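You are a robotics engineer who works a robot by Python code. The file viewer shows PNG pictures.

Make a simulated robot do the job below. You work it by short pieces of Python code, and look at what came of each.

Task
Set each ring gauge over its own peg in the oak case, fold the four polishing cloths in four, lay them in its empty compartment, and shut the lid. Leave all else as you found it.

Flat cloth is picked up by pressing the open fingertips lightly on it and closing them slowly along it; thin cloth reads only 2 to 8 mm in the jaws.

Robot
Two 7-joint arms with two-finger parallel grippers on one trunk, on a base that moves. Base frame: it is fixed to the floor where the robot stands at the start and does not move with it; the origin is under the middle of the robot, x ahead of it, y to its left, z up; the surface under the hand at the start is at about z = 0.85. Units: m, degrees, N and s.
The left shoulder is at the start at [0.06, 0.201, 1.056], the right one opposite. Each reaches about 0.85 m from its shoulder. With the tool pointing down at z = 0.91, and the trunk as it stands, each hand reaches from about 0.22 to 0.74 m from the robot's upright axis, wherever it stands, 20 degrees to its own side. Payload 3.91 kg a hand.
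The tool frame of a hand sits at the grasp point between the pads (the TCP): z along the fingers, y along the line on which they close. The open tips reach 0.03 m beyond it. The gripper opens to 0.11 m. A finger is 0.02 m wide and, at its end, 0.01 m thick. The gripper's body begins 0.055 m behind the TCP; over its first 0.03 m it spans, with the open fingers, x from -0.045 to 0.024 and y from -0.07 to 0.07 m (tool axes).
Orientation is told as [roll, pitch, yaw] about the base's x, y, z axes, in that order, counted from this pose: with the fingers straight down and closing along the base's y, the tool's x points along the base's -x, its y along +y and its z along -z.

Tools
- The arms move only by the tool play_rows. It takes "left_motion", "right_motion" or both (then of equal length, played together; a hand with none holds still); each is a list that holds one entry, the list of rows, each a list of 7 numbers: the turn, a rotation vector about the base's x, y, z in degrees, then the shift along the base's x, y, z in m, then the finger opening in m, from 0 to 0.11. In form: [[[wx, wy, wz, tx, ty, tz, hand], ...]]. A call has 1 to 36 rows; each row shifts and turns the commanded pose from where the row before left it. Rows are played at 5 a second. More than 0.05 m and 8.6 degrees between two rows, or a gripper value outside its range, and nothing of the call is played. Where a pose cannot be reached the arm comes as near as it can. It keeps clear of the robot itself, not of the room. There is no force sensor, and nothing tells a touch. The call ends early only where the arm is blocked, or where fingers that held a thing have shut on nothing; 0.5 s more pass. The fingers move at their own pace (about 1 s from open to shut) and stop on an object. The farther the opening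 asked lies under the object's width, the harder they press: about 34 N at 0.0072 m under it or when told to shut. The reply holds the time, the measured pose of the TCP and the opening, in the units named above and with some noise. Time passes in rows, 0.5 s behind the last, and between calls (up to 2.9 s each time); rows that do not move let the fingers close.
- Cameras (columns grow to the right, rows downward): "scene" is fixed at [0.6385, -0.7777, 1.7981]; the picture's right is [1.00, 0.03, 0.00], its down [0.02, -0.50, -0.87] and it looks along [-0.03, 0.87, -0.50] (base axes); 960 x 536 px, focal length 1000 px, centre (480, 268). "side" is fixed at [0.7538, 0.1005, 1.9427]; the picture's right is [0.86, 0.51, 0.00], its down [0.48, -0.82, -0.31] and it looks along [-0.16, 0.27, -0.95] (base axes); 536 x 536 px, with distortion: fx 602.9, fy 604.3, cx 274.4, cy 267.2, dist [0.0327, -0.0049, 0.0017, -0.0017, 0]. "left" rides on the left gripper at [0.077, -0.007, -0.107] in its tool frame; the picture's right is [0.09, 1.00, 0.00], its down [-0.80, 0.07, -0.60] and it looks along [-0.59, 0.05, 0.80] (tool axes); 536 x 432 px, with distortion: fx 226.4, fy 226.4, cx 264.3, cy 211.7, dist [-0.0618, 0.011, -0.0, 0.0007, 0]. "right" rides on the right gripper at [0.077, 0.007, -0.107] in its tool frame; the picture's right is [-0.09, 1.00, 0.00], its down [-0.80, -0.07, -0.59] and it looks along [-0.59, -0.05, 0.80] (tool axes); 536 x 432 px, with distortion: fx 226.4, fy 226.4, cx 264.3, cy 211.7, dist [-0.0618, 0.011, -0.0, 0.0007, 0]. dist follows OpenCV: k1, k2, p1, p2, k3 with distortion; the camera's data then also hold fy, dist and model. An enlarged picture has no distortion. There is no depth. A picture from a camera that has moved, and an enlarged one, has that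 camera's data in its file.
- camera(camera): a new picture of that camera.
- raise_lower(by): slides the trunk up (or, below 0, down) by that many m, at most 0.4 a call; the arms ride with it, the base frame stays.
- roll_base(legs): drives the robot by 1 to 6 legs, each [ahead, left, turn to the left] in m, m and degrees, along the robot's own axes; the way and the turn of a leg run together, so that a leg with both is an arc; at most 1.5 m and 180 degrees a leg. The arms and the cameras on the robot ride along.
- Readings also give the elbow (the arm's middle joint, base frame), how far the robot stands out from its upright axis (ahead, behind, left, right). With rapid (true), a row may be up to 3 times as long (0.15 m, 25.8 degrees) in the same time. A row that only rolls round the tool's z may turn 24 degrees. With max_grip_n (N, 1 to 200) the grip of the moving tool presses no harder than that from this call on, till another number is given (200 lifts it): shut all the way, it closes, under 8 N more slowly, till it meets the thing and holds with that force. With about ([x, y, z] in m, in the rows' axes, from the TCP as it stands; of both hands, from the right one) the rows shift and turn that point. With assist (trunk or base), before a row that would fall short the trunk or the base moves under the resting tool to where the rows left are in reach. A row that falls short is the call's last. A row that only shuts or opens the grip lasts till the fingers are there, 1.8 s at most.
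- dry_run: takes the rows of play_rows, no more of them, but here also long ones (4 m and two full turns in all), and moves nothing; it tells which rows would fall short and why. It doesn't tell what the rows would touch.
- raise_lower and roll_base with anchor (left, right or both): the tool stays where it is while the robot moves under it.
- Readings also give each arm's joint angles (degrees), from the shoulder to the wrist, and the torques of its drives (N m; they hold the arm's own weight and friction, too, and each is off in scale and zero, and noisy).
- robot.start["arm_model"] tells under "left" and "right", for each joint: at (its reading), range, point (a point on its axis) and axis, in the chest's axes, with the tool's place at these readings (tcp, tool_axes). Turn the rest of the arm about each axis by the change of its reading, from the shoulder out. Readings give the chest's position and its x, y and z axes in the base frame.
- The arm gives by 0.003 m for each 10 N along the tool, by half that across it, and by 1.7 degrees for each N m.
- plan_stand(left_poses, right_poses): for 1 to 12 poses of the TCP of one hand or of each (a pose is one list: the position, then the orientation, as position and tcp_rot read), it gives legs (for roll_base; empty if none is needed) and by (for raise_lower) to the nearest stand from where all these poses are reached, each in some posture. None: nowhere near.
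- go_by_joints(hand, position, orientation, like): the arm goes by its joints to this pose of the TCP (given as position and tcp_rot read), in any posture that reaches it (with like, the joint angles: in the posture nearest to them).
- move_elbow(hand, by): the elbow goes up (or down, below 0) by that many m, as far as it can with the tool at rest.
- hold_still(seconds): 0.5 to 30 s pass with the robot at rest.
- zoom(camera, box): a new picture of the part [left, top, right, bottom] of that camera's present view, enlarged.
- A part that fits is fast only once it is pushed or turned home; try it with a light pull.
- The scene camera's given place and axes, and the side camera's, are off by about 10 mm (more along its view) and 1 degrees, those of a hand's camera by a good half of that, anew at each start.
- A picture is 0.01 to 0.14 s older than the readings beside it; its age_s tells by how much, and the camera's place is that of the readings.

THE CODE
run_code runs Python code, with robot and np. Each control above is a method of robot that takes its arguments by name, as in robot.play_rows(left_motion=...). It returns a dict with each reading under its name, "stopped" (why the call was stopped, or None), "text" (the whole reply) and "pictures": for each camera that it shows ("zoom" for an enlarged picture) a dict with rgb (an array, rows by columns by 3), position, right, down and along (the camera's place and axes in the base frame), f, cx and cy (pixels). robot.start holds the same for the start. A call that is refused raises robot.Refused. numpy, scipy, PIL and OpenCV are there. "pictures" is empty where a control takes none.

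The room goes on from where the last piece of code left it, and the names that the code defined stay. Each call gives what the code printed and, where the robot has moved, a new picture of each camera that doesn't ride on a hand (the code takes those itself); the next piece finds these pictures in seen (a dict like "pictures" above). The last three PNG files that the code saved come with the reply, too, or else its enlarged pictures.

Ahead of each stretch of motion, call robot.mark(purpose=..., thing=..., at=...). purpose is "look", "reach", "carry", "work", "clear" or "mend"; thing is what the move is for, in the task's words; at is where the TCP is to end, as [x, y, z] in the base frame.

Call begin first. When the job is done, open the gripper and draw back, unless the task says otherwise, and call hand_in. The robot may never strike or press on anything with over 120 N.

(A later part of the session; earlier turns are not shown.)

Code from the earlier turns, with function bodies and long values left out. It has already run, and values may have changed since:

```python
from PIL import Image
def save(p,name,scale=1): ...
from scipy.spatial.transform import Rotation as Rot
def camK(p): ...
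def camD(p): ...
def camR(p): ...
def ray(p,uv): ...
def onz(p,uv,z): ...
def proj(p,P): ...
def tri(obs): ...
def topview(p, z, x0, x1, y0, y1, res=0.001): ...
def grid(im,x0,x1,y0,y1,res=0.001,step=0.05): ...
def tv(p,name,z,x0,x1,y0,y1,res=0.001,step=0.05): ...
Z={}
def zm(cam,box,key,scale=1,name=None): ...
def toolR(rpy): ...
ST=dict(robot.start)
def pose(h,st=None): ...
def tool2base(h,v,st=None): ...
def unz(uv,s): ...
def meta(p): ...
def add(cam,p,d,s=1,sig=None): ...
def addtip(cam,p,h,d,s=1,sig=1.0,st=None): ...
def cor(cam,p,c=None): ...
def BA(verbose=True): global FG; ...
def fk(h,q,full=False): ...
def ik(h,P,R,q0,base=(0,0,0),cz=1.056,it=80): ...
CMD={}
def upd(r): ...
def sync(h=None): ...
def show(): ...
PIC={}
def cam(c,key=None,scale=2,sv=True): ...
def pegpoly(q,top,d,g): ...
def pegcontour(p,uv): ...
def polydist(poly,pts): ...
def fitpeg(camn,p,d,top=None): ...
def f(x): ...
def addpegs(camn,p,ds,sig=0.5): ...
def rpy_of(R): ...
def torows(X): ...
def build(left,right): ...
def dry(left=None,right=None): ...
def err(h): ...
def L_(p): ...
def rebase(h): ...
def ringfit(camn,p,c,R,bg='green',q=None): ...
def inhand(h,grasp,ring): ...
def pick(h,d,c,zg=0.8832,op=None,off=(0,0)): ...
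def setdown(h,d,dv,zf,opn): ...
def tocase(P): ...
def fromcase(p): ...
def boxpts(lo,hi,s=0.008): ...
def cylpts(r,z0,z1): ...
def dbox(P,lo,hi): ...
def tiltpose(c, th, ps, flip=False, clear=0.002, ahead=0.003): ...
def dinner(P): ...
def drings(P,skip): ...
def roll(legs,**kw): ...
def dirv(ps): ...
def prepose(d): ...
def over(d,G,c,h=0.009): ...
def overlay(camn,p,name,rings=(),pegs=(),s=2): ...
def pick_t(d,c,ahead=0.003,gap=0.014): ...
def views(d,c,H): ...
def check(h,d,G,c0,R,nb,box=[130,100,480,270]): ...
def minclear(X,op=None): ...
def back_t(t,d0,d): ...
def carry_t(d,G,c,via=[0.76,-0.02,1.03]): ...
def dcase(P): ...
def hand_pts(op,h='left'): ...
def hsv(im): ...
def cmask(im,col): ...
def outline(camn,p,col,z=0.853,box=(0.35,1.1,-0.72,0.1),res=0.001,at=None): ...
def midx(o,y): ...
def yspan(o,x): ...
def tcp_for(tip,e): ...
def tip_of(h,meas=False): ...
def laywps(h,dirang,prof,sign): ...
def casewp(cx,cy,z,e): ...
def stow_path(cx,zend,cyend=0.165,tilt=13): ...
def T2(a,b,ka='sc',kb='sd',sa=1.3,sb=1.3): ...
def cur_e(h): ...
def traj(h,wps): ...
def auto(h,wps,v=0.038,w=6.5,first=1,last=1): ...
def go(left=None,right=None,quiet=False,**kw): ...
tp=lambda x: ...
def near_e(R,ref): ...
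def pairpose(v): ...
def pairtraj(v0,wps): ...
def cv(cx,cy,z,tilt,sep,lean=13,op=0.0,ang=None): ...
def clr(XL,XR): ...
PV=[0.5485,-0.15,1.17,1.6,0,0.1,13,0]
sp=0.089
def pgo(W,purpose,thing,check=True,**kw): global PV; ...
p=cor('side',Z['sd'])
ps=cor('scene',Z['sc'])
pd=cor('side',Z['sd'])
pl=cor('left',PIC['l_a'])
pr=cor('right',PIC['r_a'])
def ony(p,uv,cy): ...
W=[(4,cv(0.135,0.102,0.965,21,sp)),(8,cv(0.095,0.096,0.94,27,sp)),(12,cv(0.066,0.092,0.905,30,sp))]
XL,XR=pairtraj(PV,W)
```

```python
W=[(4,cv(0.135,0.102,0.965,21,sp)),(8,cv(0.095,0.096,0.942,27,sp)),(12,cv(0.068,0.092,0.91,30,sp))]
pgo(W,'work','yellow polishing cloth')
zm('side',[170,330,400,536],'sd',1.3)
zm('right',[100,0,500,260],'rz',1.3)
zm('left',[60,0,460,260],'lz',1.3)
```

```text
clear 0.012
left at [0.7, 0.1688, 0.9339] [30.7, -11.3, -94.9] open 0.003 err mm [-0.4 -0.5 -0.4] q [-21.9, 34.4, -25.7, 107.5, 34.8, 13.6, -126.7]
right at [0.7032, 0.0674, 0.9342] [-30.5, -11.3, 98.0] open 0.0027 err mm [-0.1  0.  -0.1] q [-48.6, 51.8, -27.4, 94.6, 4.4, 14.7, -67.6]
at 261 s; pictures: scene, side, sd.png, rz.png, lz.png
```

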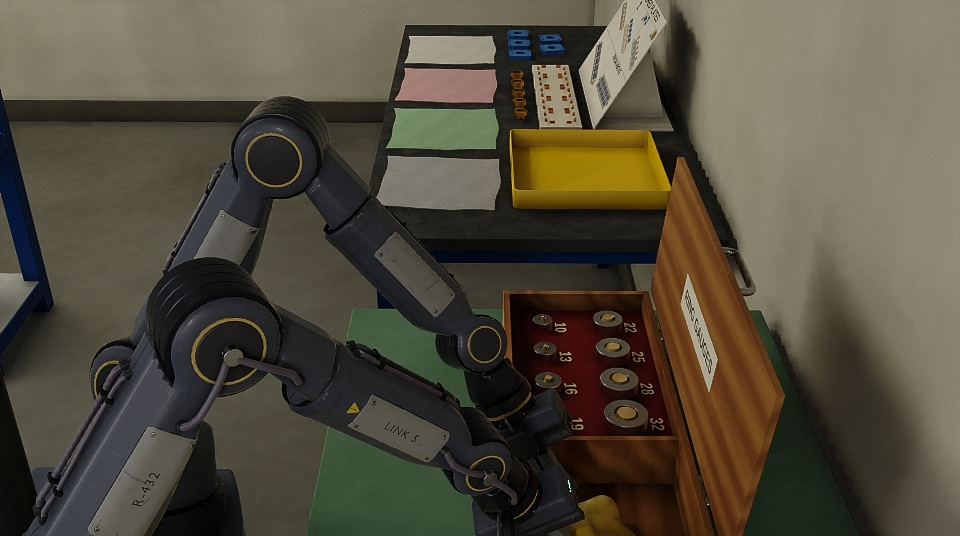

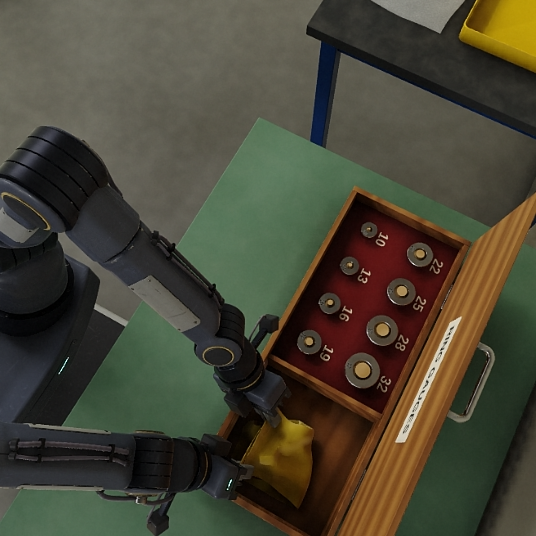

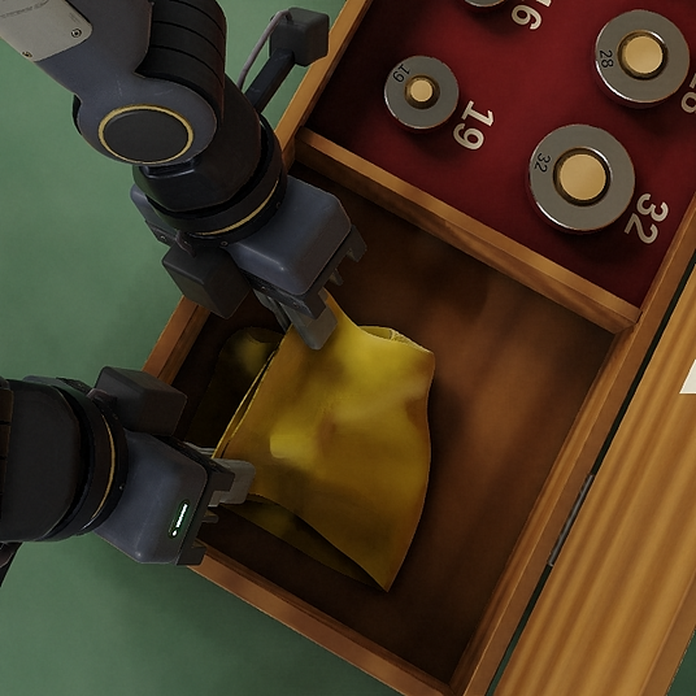

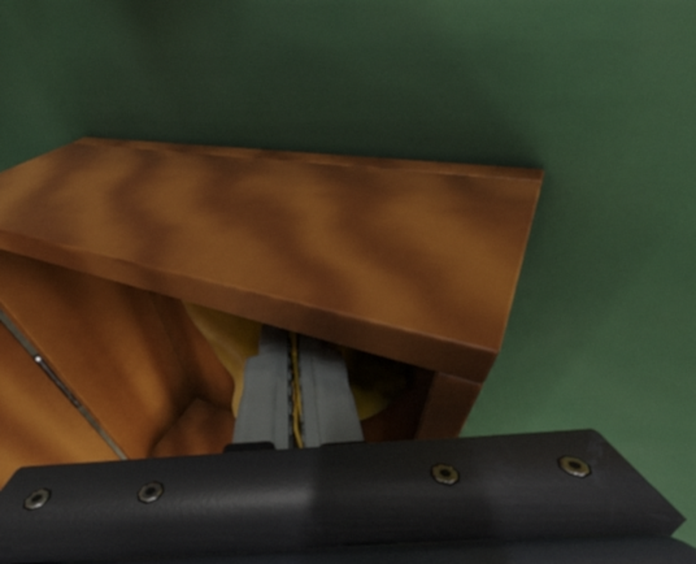

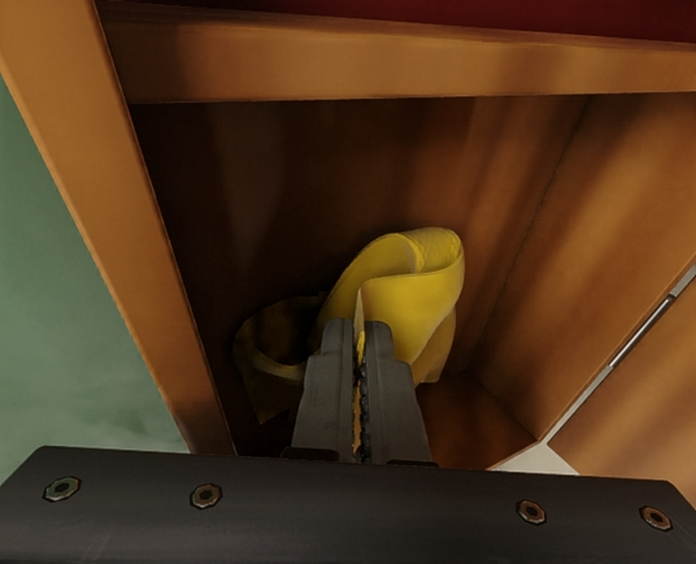

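```python
for v in [cv(0.063,0.088,0.905,30,sp),cv(0.060,0.088,0.903,20,sp),cv(0.060,0.086,0.900,15,sp),cv(0.058,0.086,0.897,10,sp),cv(0.063,0.086,0.90,24,sp)]:
    o=[]
    for op in(0.004,0.03):
        for h in('left','right'):
            P,R=pairpose(v)[h];o.append(round(minclear(np.array([np.r_[P,rpy_of(R),op]])),3))
    print(np.round(v,3),o)
pd=cor('side',Z['sd'])
for n,uv,z in [('topR',(215,458),0.925),('topL',(327,290),0.925),('foldR',(389,592),0.87),('foldL',(434,352),0.90),('lowL',(225,345),0.88)]:
    print(n,np.round(tocase(onz(pd,unz(uv,1.3),z)),3))
```

```text
[ 0.711  0.115  0.905  1.631 30.     0.089 13.     0.   ] [np.float64(0.007), np.float64(0.007), np.float64(-0.004), np.float64(-0.004)]
[ 0.708  0.115  0.903  1.631 20.     0.089 13.     0.   ] [np.float64(0.014), np.float64(0.009), np.float64(0.001), np.float64(0.001)]
[ 0.708  0.113  0.9    1.631 15.     0.089 13.     0.   ] [np.float64(0.017), np.float64(0.008), np.float64(0.005), np.float64(0.005)]
[ 0.706  0.112  0.897  1.631 10.     0.089 13.     0.   ] [np.float64(0.019), np.float64(0.008), np.float64(0.007), np.float64(0.007)]
[ 0.711  0.113  0.9    1.631 24.     0.089 13.     0.   ] [np.float64(0.01), np.float64(0.006), np.float64(-0.001), np.float64(-0.001)]
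topR [0.055 0.051 0.925]
topL [0.065 0.156 0.925]
foldR [0.169 0.035 0.87 ]
foldL [0.132 0.157 0.9  ]
lowL [0.027 0.106 0.88 ]
at 261 s; pictures: none, as the robot has not moved
```

```python
W=[(4,cv(0.059,0.088,0.903,17,sp))]
pgo(W,'work','yellow polishing cloth')
W=[(1,cv(0.059,0.088,0.903,17,sp,op=0.02)),(3,cv(0.059,0.088,0.904,17,sp,op=0.022)),(6,cv(0.048,0.089,0.955,17,sp+0.004,op=0.024)),(10,cv(0.0,0.07,1.03,15,0.14,op=0.04))]
XL,XR=pairtraj(PV,W);print([round(minclear(X),3) for X in(XL,XR)])
pgo(W,'clear','yellow polishing cloth')
zm('side',[170,330,400,536],'sd',1.3)
zm('scene',[460,400,720,536],'sc',1.3)
zm('left',[60,0,460,260],'lz',1.3)
```

```text
clear 0.01
left at [0.6967, 0.1648, 0.9295] [17.5, -12.2, -92.3] open 0.003 err mm [-0.7 -0.4 -0.3] q [-29.0, 40.3, -36.4, 98.6, 28.8, 33.0, -114.3]
right at [0.7005, 0.0633, 0.9295] [-17.5, -12.7, 95.2] open 0.0027 err mm [ 0.2 -0.  -0.3] q [-41.3, 52.1, -21.4, 86.6, 6.2, 31.5, -70.2]
[np.float64(0.007), np.float64(0.007)]
clear 0.007
left at [0.6384, 0.1705, 1.0569] [15.6, -12.6, -91.7] open 0.0399 err mm [-0.7 -0.6 -0.2] q [-49.5, 22.9, -51.7, 100.6, 14.0, 50.4, -99.3]
right at [0.6436, 0.0183, 1.057] [-15.6, -12.4, 94.9] open 0.0395 err mm [ 0.1  0.1 -0.1] q [-50.7, 32.3, -27.6, 92.7, 2.1, 47.7, -67.4]
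at 265 s; pictures: scene, side, sd.png, sc.png, lz.png
```

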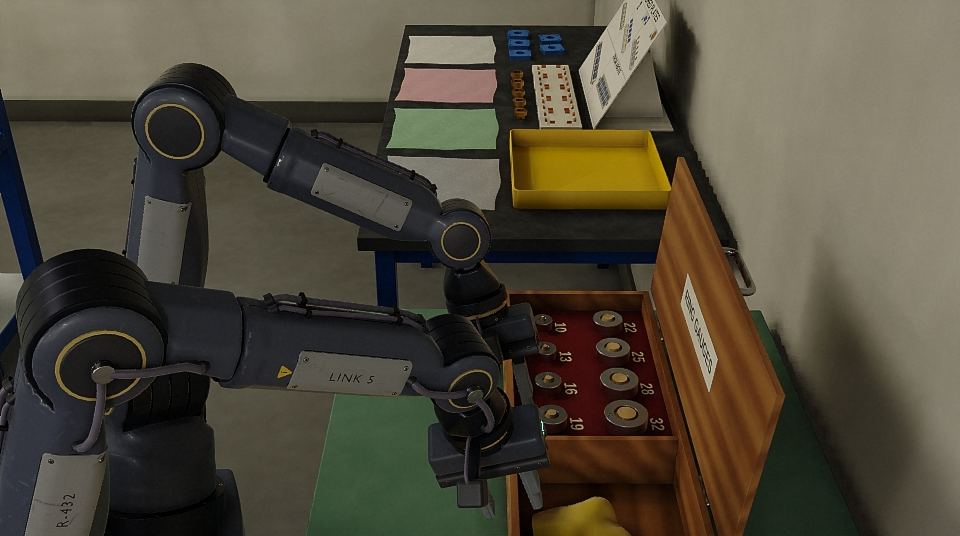

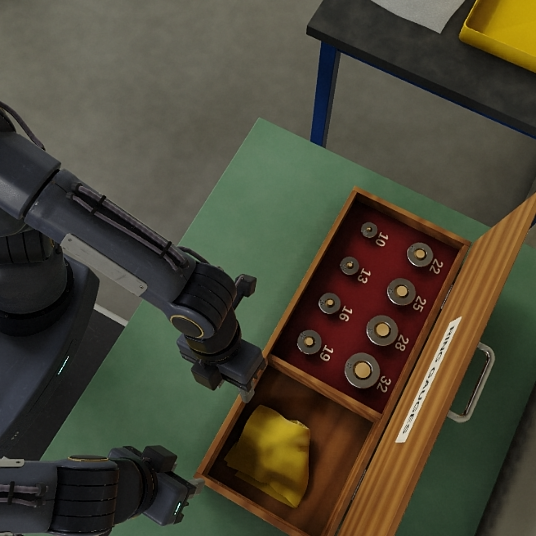

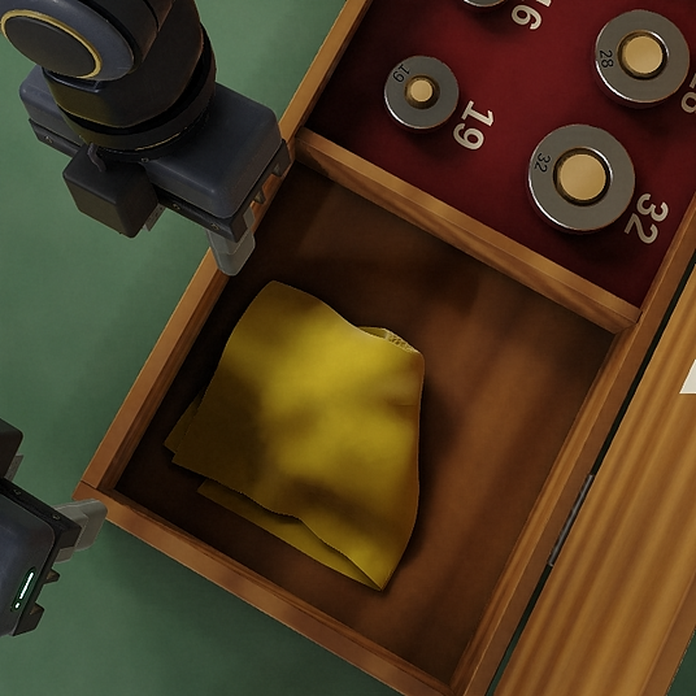

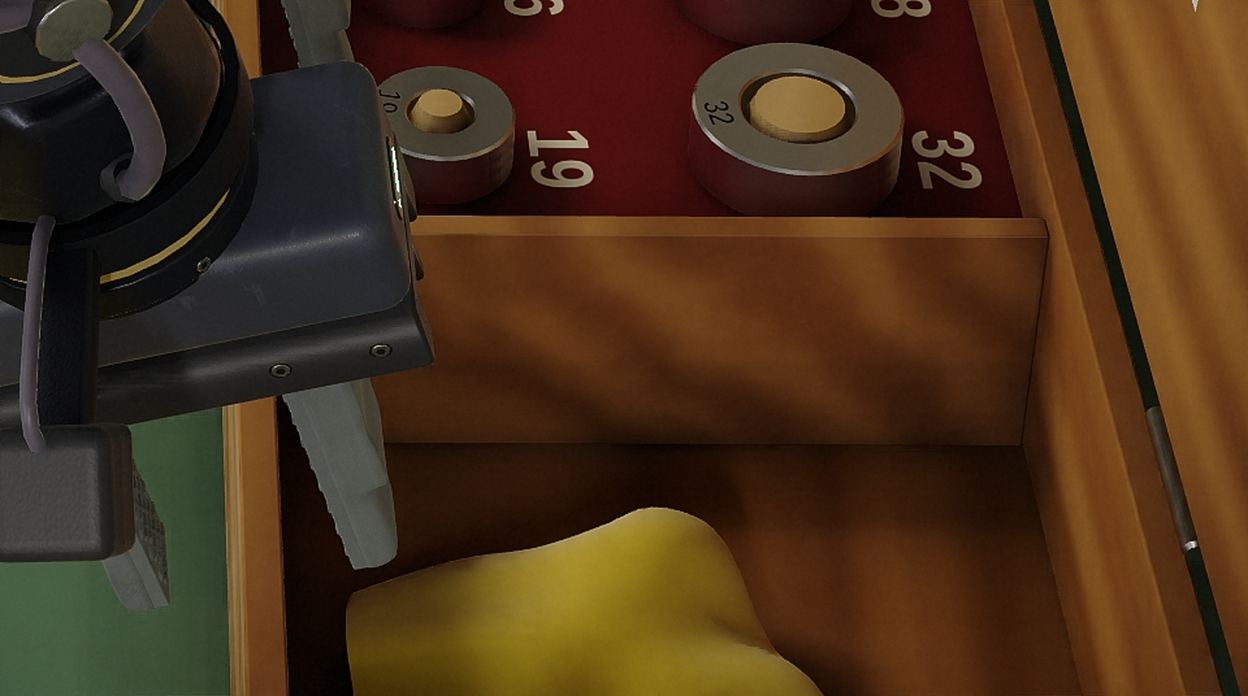

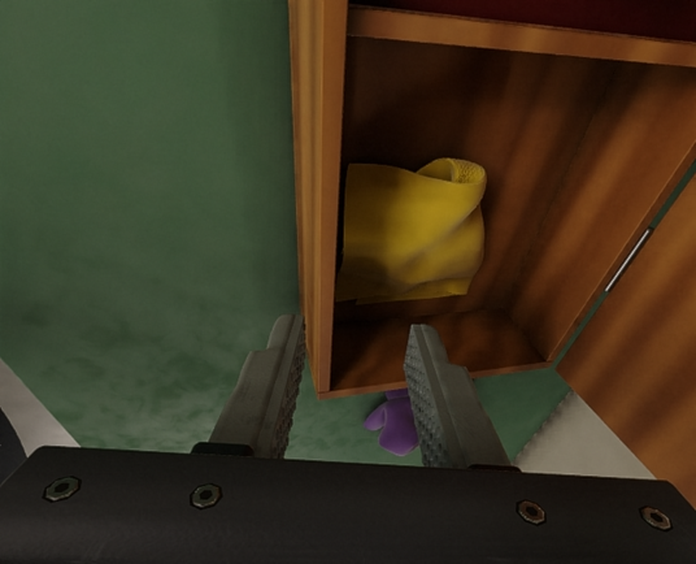

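```python
ps=cor('scene',Z['sc']);pd=cor('side',Z['sd']);pl=cor('left',Z['lz'])
for uv in [(350,597),(500,550),(650,508),(780,655)]:
    print(uv,[np.round(ony(ps,unz(uv,1.3),cy),3).tolist() for cy in(0.10,0.12,0.14,0.155)])
for n,a,b in [('topL',(274,281),(348,165)),('foldL',(422,352),(486,176))]:
    X,r=tri([(pd,unz(a,1.3)),(pl,unz(b,1.3))]);print(n,np.round(tocase(X),3),r)
X,r=tri([(pd,unz((274,281),1.3)),(ps,unz((350,597),1.3))]);print(np.round(tocase(X),3),r)
for uv in [(164,443),(172,460),(198,492),(382,590),(422,352),(274,281)]: print(np.round(tocase(onz(pd,unz(uv,1.3),0.875)),3))
cam('right','r_a')
```

```text
(350, 597) [[0.027, 0.1, 0.92], [0.029, 0.12, 0.9], [0.03, 0.14, 0.881], [0.031, 0.155, 0.866]]
(500, 550) [[0.064, 0.1, 0.936], [0.066, 0.12, 0.917], [0.068, 0.14, 0.897], [0.07, 0.155, 0.883]]
(650, 508) [[0.1, 0.1, 0.95], [0.103, 0.12, 0.931], [0.106, 0.14, 0.912], [0.108, 0.155, 0.898]]
(780, 655) [[0.135, 0.1, 0.901], [0.139, 0.12, 0.881], [0.143, 0.14, 0.861], [0.146, 0.155, 0.846]]
topL [0.034 0.151 0.865] [[0.7, -0.1], [-0.5, 0.4]]
foldL [0.126 0.154 0.891] [[-0.3, 0.2], [0.3, -0.3]]
[0.032 0.151 0.87 ] [[-1.4, -1.1], [3.8, 0.7]]
[0.023 0.043 0.875]
[0.032 0.038 0.875]
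[0.053 0.03  0.875]
[0.165 0.035 0.875]
[0.126 0.156 0.875]
[0.034 0.15  0.875]
at 265 s; pictures: r_a.png
```

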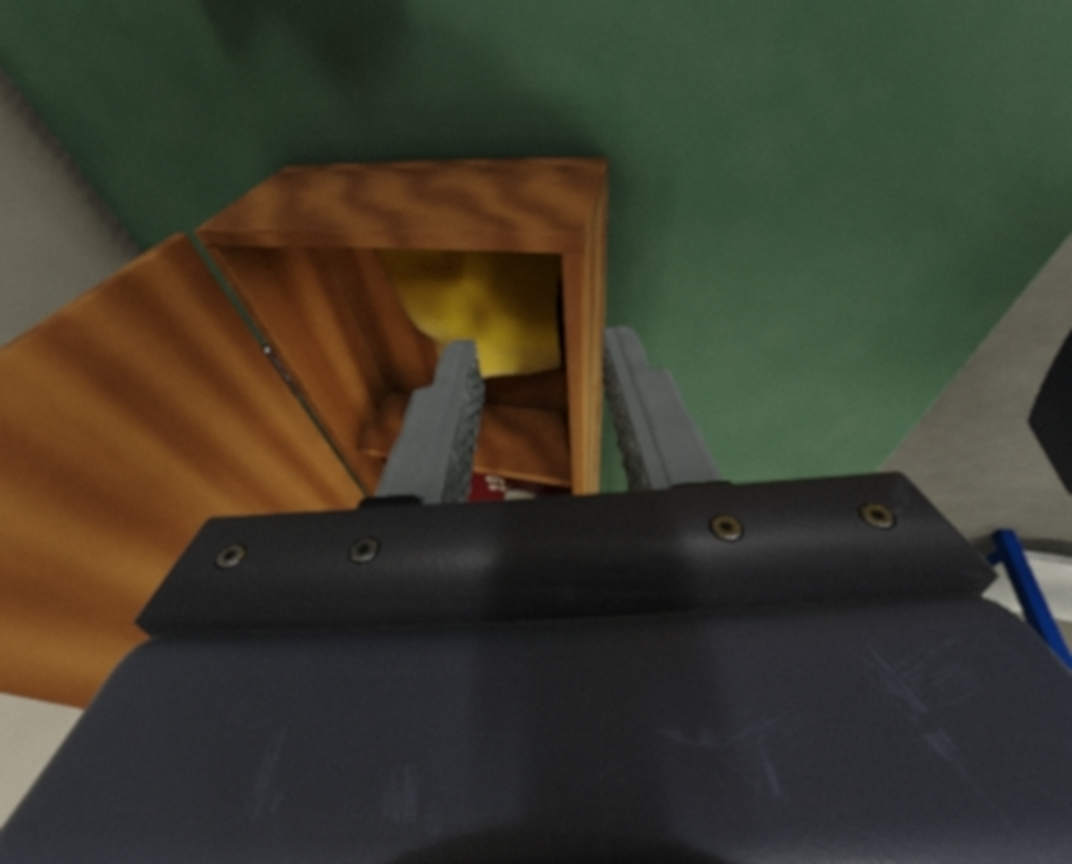

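```python
def segd(a,b,c,d):
    s=np.linspace(0,1,15)[:,None];A=a+(b-a)*s;B=c+(d-c)*s
    return np.linalg.norm(A[:,None]-B[None],axis=2).min()
def simpair(vs,base,q=None,n=4,cz=1.056):
    q=q or {h:np.array(ST[h+'_joint angles']) for h in('left','right')}
    Rb=Rot.from_euler('z',base[2],degrees=True).as_matrix();prev=np.array(vs[0],float)
    for v in vs:
        v=np.array(v,float)
        for s in np.linspace(0,1,n+1)[1:]:
            pp=pairpose(prev+(v-prev)*s);o={};J={}
            for h in q:
                r=ik(h,*pp[h],q[h],base,cz,it=30);q[h]=r[0];o[h]=r
                p,R,pts,_=fk(h,q[h],True);J[h]=[pts[1],pts[3],pts[5],p]
        dd=min(segd(J['left'][i],J['left'][i+1],J['right'][j],J['right'][j+1]) for i,j in[(1,1),(1,2),(2,1),(0,1),(1,0)])
        print(np.round(v[:7],3),'| L',o['left'][0].astype(int),o['left'][1],'R',o['right'][0].astype(int),o['right'][1],'gap',round(dd,3),'wrist ahead',np.round([J[h][2][0] for h in J],2));prev=v
    return q
def edgex(y): return 0.40-0.0285*(y+0.07)
B1=(0.03,-0.45,1.6)
vs=[[0.553,-0.463,1.0,1.6,0,0.2,0,0],[0.553,-0.463,0.851,1.6,0,0.2,0,0],[0.53,-0.44,0.99,30,0,0.2,0,0],[0.50,-0.40,0.99,91.6,0,0.2,0,0],[0.50,-0.46,0.915,91.6,10,0.2,0,0],[0.50,-0.53,0.864,91.6,20,0.2,0,0],[0.50,-0.55,0.95,91.6,20,0.2,0,0]]
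q=simpair(vs,B1)
B2=(-0.14,-0.45,1.6)
vs2=[[0.33,-0.55,0.95,91.6,20,0.2,0,0],[0.33,-0.5,0.92,45,55,0.16,7,0],[0.345,-0.47,0.855,1.6,90,0.09,13,0],[0.405,-0.47,0.853,1.6,90,0.09,13,0],[0.45,-0.47,1.0,1.6,60,0.09,13,0],[0.45,-0.45,1.2,1.6,20,0.09,13,0]]
q=simpair(vs2,B2,q)
```

```text
[ 0.553 -0.463  1.     1.6    0.     0.2    0.   ] | L [-44  45 -39  76   8  71 -80] 0.0 R [-33  38 -28  80  -3  69 -79] 0.0 gap 0.205 wrist ahead [0.52 0.52]
[ 0.553 -0.463  0.851  1.6    0.     0.2    0.   ] | L [-35  56 -30  85   7  49 -79] 0.0 R [-25  50 -23  88  -3  47 -79] 0.0 gap 0.198 wrist ahead [0.52 0.52]
[ 0.53 -0.44  0.99 30.    0.    0.2   0.  ] | L [-52  36 -42  94   4  63 -48] 0.0 R [-25  43 -11  72 -12  72 -98] 0.0 gap 0.196 wrist ahead [0.45 0.54]
[ 0.5  -0.4   0.99 91.6   0.    0.2   0.  ] | L [-73  34 -52 107  10  60  19] 0.0 R [ -20   60   21   51  -35   85 -139] 0.0 gap 0.134 wrist ahead [0.37 0.57]
[ 0.5   -0.46   0.915 91.6   10.     0.2    0.   ] | L [-69  50 -38 100   6  56  34] 0.0 R [   6   61   46   70  -52   73 -135] 0.0 gap 0.145 wrist ahead [0.37 0.57]
[ 0.5   -0.53   0.864 91.6   20.     0.2    0.   ] | L [-67  67 -28  84   0  65  48] 0.0 R [  28   69   63   77  -62   71 -141] 0.0 gap 0.138 wrist ahead [0.37 0.57]
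[ 0.5  -0.55  0.95 91.6  20.    0.2   0.  ] | L [-67  59 -23  76  -6  78  51] 0.0 R [  29   63   70   74  -58   81 -142] 0.0 gap 0.13 wrist ahead [0.36 0.57]
[ 0.33 -0.55  0.95 91.6  20.    0.2   0.  ] | L [-65  59 -20  76  -8  79  53] 0.0 R [  29   63   70   74  -58   81 -142] 0.0 gap 0.129 wrist ahead [0.36 0.57]
[ 0.33 -0.5   0.92 45.   55.    0.16  7.  ] | L [-79  60 -27 110 -57  52  53] 0.0 R [ 61  60  71 115 -75  21 -94] 0.0 gap 0.203 wrist ahead [0.25 0.4 ]
[ 0.345 -0.47   0.855  1.6   90.     0.09  13.   ] | L [ -65   98  -35  123 -139   87  124] 0.0 R [  73   59   52  139 -104   -8  -65] 0.1205 gap 0.161 wrist ahead [0.25 0.26]
[ 0.405 -0.47   0.853  1.6   90.     0.09  13.   ] | L [ -59   97  -41  114 -146   81  121] 0.0 R [  73   59   52  129 -104   -8  -65] 0.1272 gap 0.218 wrist ahead [0.31 0.3 ]
[ 0.45 -0.47  1.    1.6  60.    0.09 13.  ] | L [ -23   37    2  112 -141   31   50] 0.0 R [  73   59   63  126 -104   -8  -65] 0.1446 gap 0.279 wrist ahead [0.39 0.33]
[ 0.45 -0.45  1.2   1.6  20.    0.09 13.  ] | L [ -56   57  -91   51 -122  -91   83] 0.0 R [ -1  40  51  53 -47  87 -56] 0.0 gap 0.192 wrist ahead [0.51 0.51]
at 265 s; pictures: none, as the robot has not moved
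```

```python
def drypair(segs,n=2):
    # segs: list of (base, pair vector); played virtually from the present stand
    b0=ST['base'] if 'base' in ST else None
    bx,by,ba=curbase();rows={'left':[],'right':[]};last={h:(CMD[h][0].copy(),CMD[h][1].copy()) for h in rows};prev=None
    for B,v in segs:
        v=np.array(v,float)
        steps=[v] if prev is None or prev[0]!=B else [prev[1]+(v-prev[1])*s for s in np.linspace(0,1,n+1)[1:]]
        Rz=Rot.from_euler('z',ba-B[2],degrees=True).as_matrix()
        for w in steps:
            for h in rows:
                P,R=pairpose(w)[h];P=Rz@(P-[B[0],B[1],0])+[bx,by,0];R=Rz@R
                rows[h].append(L_(np.r_[np.degrees(Rot.from_matrix(R@last[h][1].T).as_rotvec()),P-last[h][0]])+[0.03]);last[h]=(P,R)
        prev=(B,v)
    print(len(rows['left']),robot.dry_run(left_motion=[rows['left']],right_motion=[rows['right']])['text'])
print([k for k in ST if 'base' in k])
```

```text
[]
at 265 s; pictures: none, as the robot has not moved
```

```python
def curbase(): return ST['robot x, y, heading']
segs=[(B1,v) for v in vs]+[(B2,v) for v in vs2]
drypair(segs)
```

```text
24 right hand would fall short: row 23 (row 23: joint 7 at its end (1 is at the shoulder); short by 0.067 m and 13.0 degrees; another posture of the arm reaches the last pose; with assist the robot looks for a place from which the rows are in reach)
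at 265 s; pictures: scene, side
```

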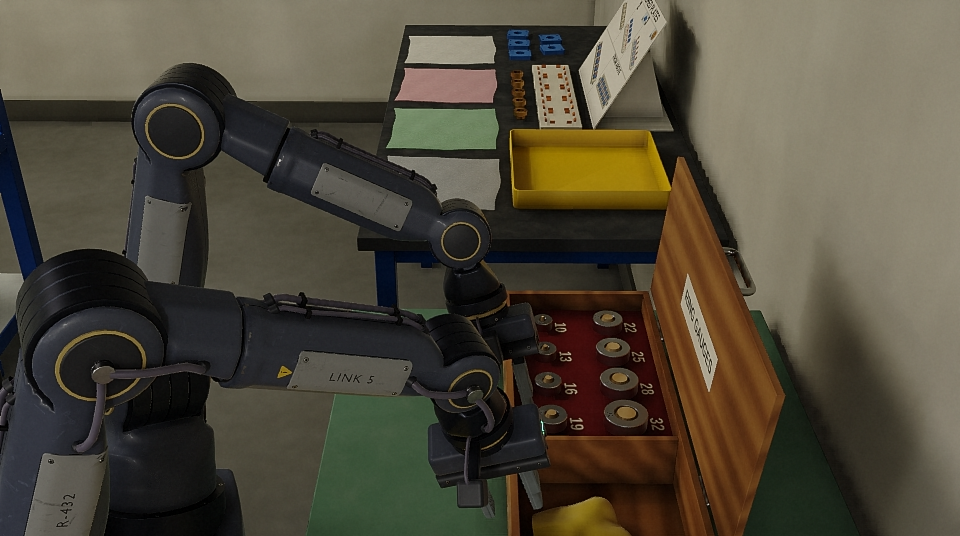

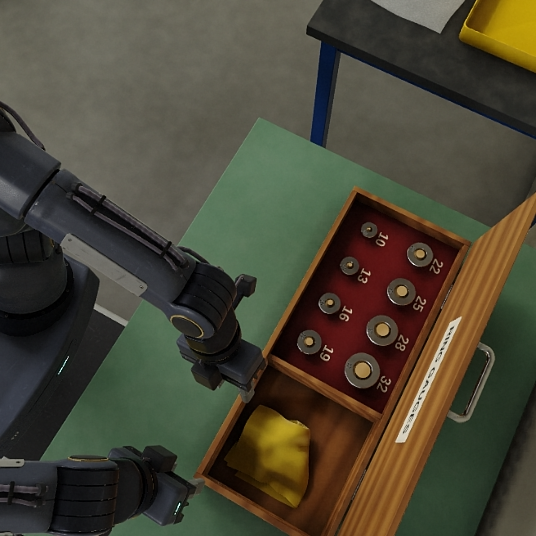

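```python
head=[(B1,v) for v in vs[1:2]+vs[3:4]+vs[5:7]]
def tail(B,lift,y=-0.47):
    return [(B,v) for v in [[0.5+B[0]-B1[0],-0.55,0.95,91.6,20,0.2,0,0],[0.33,-0.5,0.92,45,55,0.16,7,0],[0.345,y,0.855,1.6,90,0.09,13,0],[0.405,y,0.853,1.6,90,0.09,13,0]]+lift]
L1=[[0.47,-0.47,1.0,1.6,88,0.09,13,0],[0.50,-0.47,1.13,1.6,65,0.09,13,0],[0.48,-0.45,1.2,1.6,20,0.09,13,0]]
L2=[[0.47,-0.47,0.95,1.6,60,0.09,13,0],[0.50,-0.47,1.05,1.6,30,0.09,13,0],[0.48,-0.45,1.2,1.6,20,0.09,13,0]]
L3=[[0.47,-0.52,0.97,1.6,70,0.09,13,0],[0.50,-0.55,1.1,1.6,40,0.09,13,0],[0.48,-0.45,1.2,1.6,20,0.09,13,0]]
for B in[(-0.14,-0.45,1.6),(-0.22,-0.45,1.6),(-0.14,-0.38,1.6)]:
    for i,Lf in enumerate((L1,L2,L3)):
        print(B,i,end=' ');drypair(head+tail(B,Lf))
```

```text
(-0.14, -0.45, 1.6) 0 20 left hand would fall short: row 16, 17, 18 (row 16: joint 5 at its end (1 is at the shoulder); short by 0.012 m and 0.0 degrees; another posture of the arm reaches the last pose; with assist the robot looks for a place from which the rows are in reach)
right hand would fall short: row 19 (row 19: joint 7 at its end (1 is at the shoulder); short by 0.043 m and 22.0 degrees; another posture of the arm reaches the last pose; with assist the robot looks for a place from which the rows are in reach)
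(-0.14, -0.45, 1.6) 1 20 left hand would fall short: row 15, 16, 17 (row 15: joint 5 at its end (1 is at the shoulder); short by 0.01 m and 2.0 degrees; another posture of the arm reaches the last pose; with assist the robot looks for a place from which the rows are in reach)
right hand would fall short: row 17 (row 17: joint 7 at its end (1 is at the shoulder); short by 0.014 m and 3.0 degrees; another posture of the arm reaches the last pose; with assist the robot looks for a place from which the rows are in reach)
(-0.14, -0.45, 1.6) 2 20 every row is in reach
(-0.22, -0.45, 1.6) 0 20 left hand would fall short: row 16, 17, 18, 19, 20 (row 16: joint 5 at its end (1 is at the shoulder); short by 0.037 m and 1.0 degrees; the last pose is in reach with the trunk moved by 0.05 m; with assist the robot looks for a place from which the rows are in reach)
right hand would fall short: row 19, 20 (row 19: the arm would meet the other arm; short by 0.005 m and 2.0 degrees; the last pose is in reach with the trunk moved by 0.05 m; with assist the robot looks for a place from which the rows are in reach)
(-0.22, -0.45, 1.6) 1 20 left hand would fall short: row 15, 16, 17, 18, 19, 20 (row 15: joint 5 at its end (1 is at the shoulder); short by 0.023 m and 5.0 degrees; the last pose is in reach with the trunk moved by 0.05 m; with assist the robot looks for a place from which the rows are in reach)
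right hand would fall short: row 18, 20 (row 18: the arm would meet the other arm; short by 0.01 m and 3.0 degrees; the last pose is in reach with the trunk moved by 0.05 m; with assist the robot looks for a place from which the rows are in reach)
(-0.22, -0.45, 1.6) 2 20 left hand would fall short: row 16, 17, 20 (row 16: joint 5 at its end (1 is at the shoulder); short by 0.075 m and 10.0 degrees; the last pose is in reach with the trunk moved by 0.05 m; with assist the robot looks for a place from which the rows are in reach)
right hand would fall short: row 20 (row 20: joint 4 at its end (1 is at the shoulder); short by 0.022 m and 3.0 degrees; the last pose is in reach with the trunk moved by 0.05 m; with assist the robot looks for a place from which the rows are in reach)
(-0.14, -0.38, 1.6) 0 20 right hand would fall short: row 19 (row 19: joint 7 at its end (1 is at the shoulder); short by 0.043 m and 22.0 degrees; another posture of the arm reaches the last pose; with assist the robot looks for a place from which the rows are in reach)
(-0.14, -0.38, 1.6) 1 20 every row is in reach
(-0.14, -0.38, 1.6) 2 20 every row is in reach
at 265 s; pictures: scene, side
```

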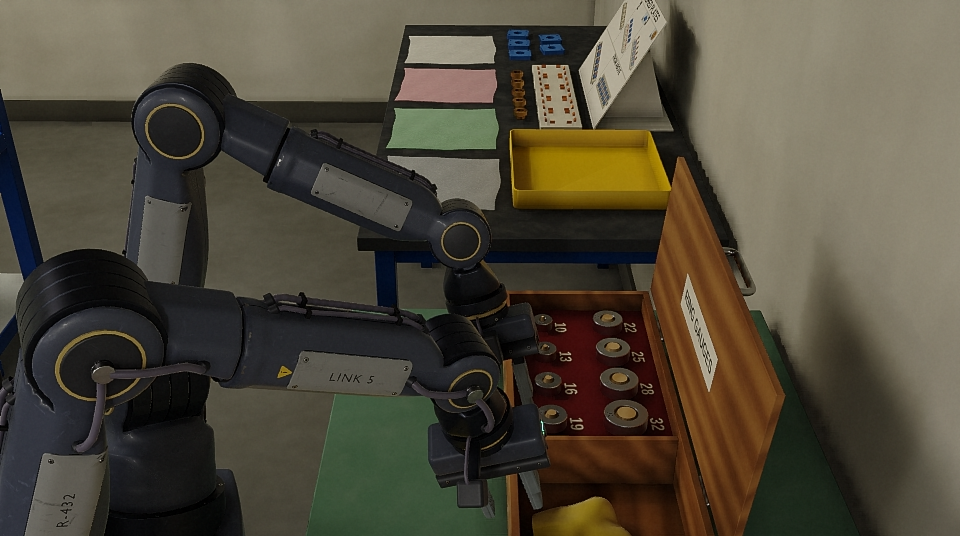

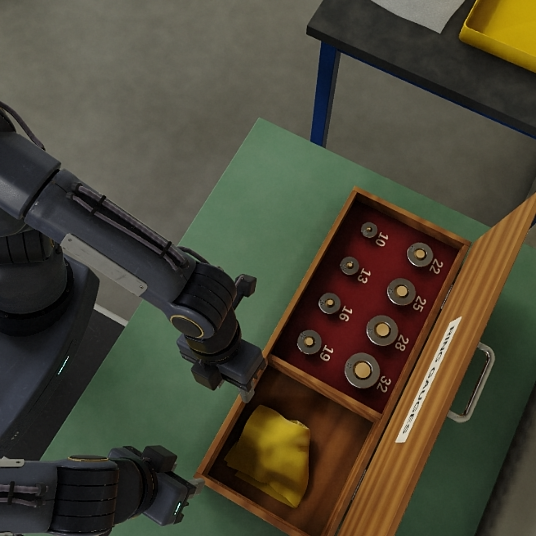

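```python
def legto(x,y,a=None):
    bx,by,ba=curbase();d=Rot.from_euler('z',-ba,degrees=True).as_matrix()@[x-bx,y-by,0]
    return [float(d[0]),float(d[1]),0.0 if a is None else float(a-ba)]
robot.mark(purpose='reach',thing='pink polishing cloth',at=[0.51,-0.53,1.057])
roll([legto(0.03,-0.45)])
pl=cam('left','l_a');pr=cam('right','r_a')
for c,p in(('left',pl),('right',pr)):
    try:
        o=outline(c,p,'pink',at=(0.555,-0.465));print(c,np.round(o['corners'],3).tolist(),round(o['area'],4))
    except Exception as e: print(e)
```

```text
left [0.5109, -0.2749, 1.0563] [15.5, -12.6, -91.8] 0.0399 q [-49.4, 23.0, -51.7, 100.5, 14.1, 50.4, -99.4] tq [-4.09, -6.73, 0.18, -5.26, 0.27, -0.2, -0.04]
right [0.5155, -0.4271, 1.0565] [-15.5, -12.4, 94.7] 0.0395 q [-50.6, 32.3, -27.5, 92.8, 2.1, 47.7, -67.5] tq [-4.31, -10.91, -0.09, -5.93, -0.05, -0.29, 0.04]
base [0.0288, -0.4541, 1.3] chest [0.034, -0.4491, 1.0564] t 267.5 stopped None
left [[0.419, -0.333], [0.678, -0.331], [0.682, -0.579], [0.433, -0.523]] 0.0496
right [[0.422, -0.338], [0.68, -0.334], [0.689, -0.502], [0.432, -0.492]] 0.0411
at 268 s; pictures: scene, side, l_a.png, r_a.png
```

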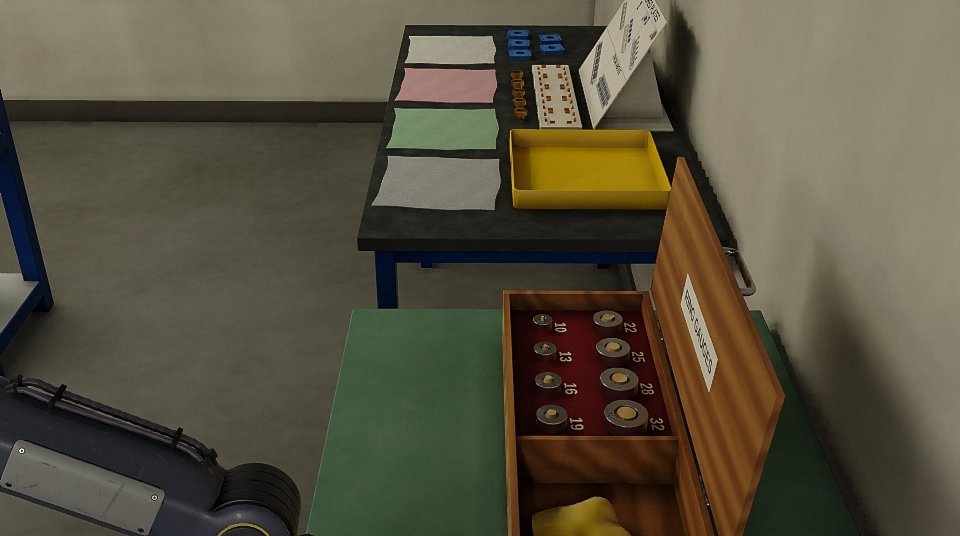

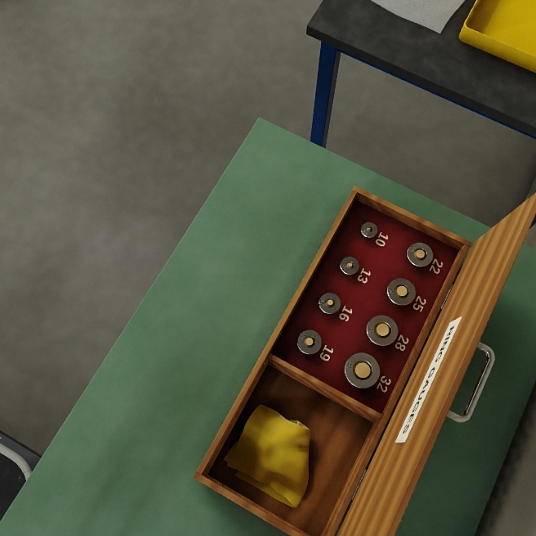

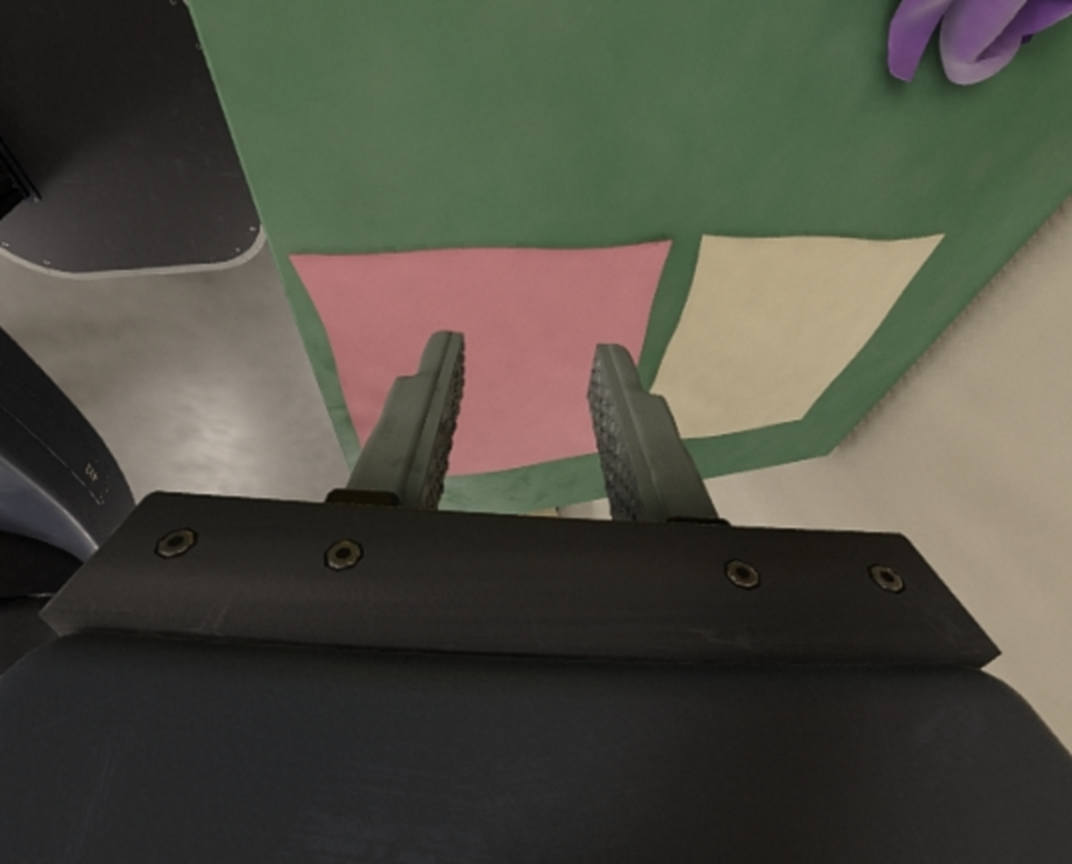

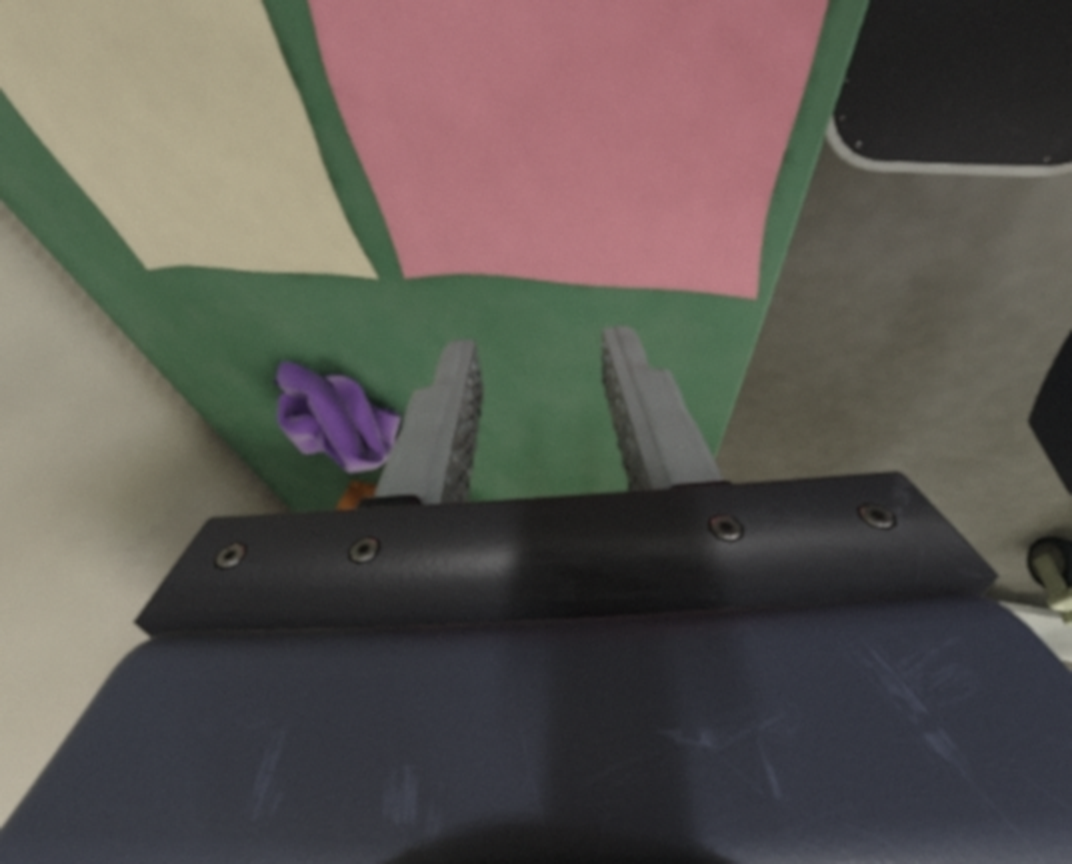

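```python
def pvnow():
    tl,tr=tip_of('left'),tip_of('right');m=(tl+tr)/2;d=tl-tr
    return m,np.degrees(np.arctan2(-d[0],d[1])),np.linalg.norm(d)
def pvsync():
    global PV
    m,a,s=pvnow();PV=[m[0],m[1],m[2],a,PV[4],s,PV[6],PV[7]];print('PV',np.round(PV,3))
pvsync()
pgo([(8,[0.553,-0.463,0.975,1.4,0,0.20,0,0.05])],'reach','pink polishing cloth',check=False)
pl=cam('left','l_a');pr=cam('right','r_a')
tv(cor('left',pl),'tl.png',0.853,0.38,0.73,-0.64,-0.29);tv(cor('right',pr),'tr.png',0.853,0.38,0.73,-0.64,-0.29)
a=Image.open('tl.png');b=Image.open('tr.png');im=Image.new('RGB',(a.width*2,a.height));im.paste(a,(0,0));im.paste(b,(a.width,0));im.resize((im.width*2,im.height*2)).save('both.png')
import os;os.remove('tl.png');os.remove('tr.png')
```

```text
PV [ 0.521 -0.351  1.029  1.759 15.     0.139 13.     0.04 ]
left at [0.5503, -0.3638, 1.0037] [0.1, -0.1, -88.7] open 0.049 err mm [-0.3 -0.8 -0.1] q [-48.3, 49.1, -47.7, 79.8, 15.7, 67.3, -85.4]
right at [0.5553, -0.5641, 1.004] [0.1, -0.1, 91.6] open 0.0505 err mm [-0.1 -1.1  0.2] q [-34.5, 40.0, -30.7, 82.5, -0.6, 65.0, -80.5]
at 270 s; pictures: scene, side, l_a.png, r_a.png, both.png
```

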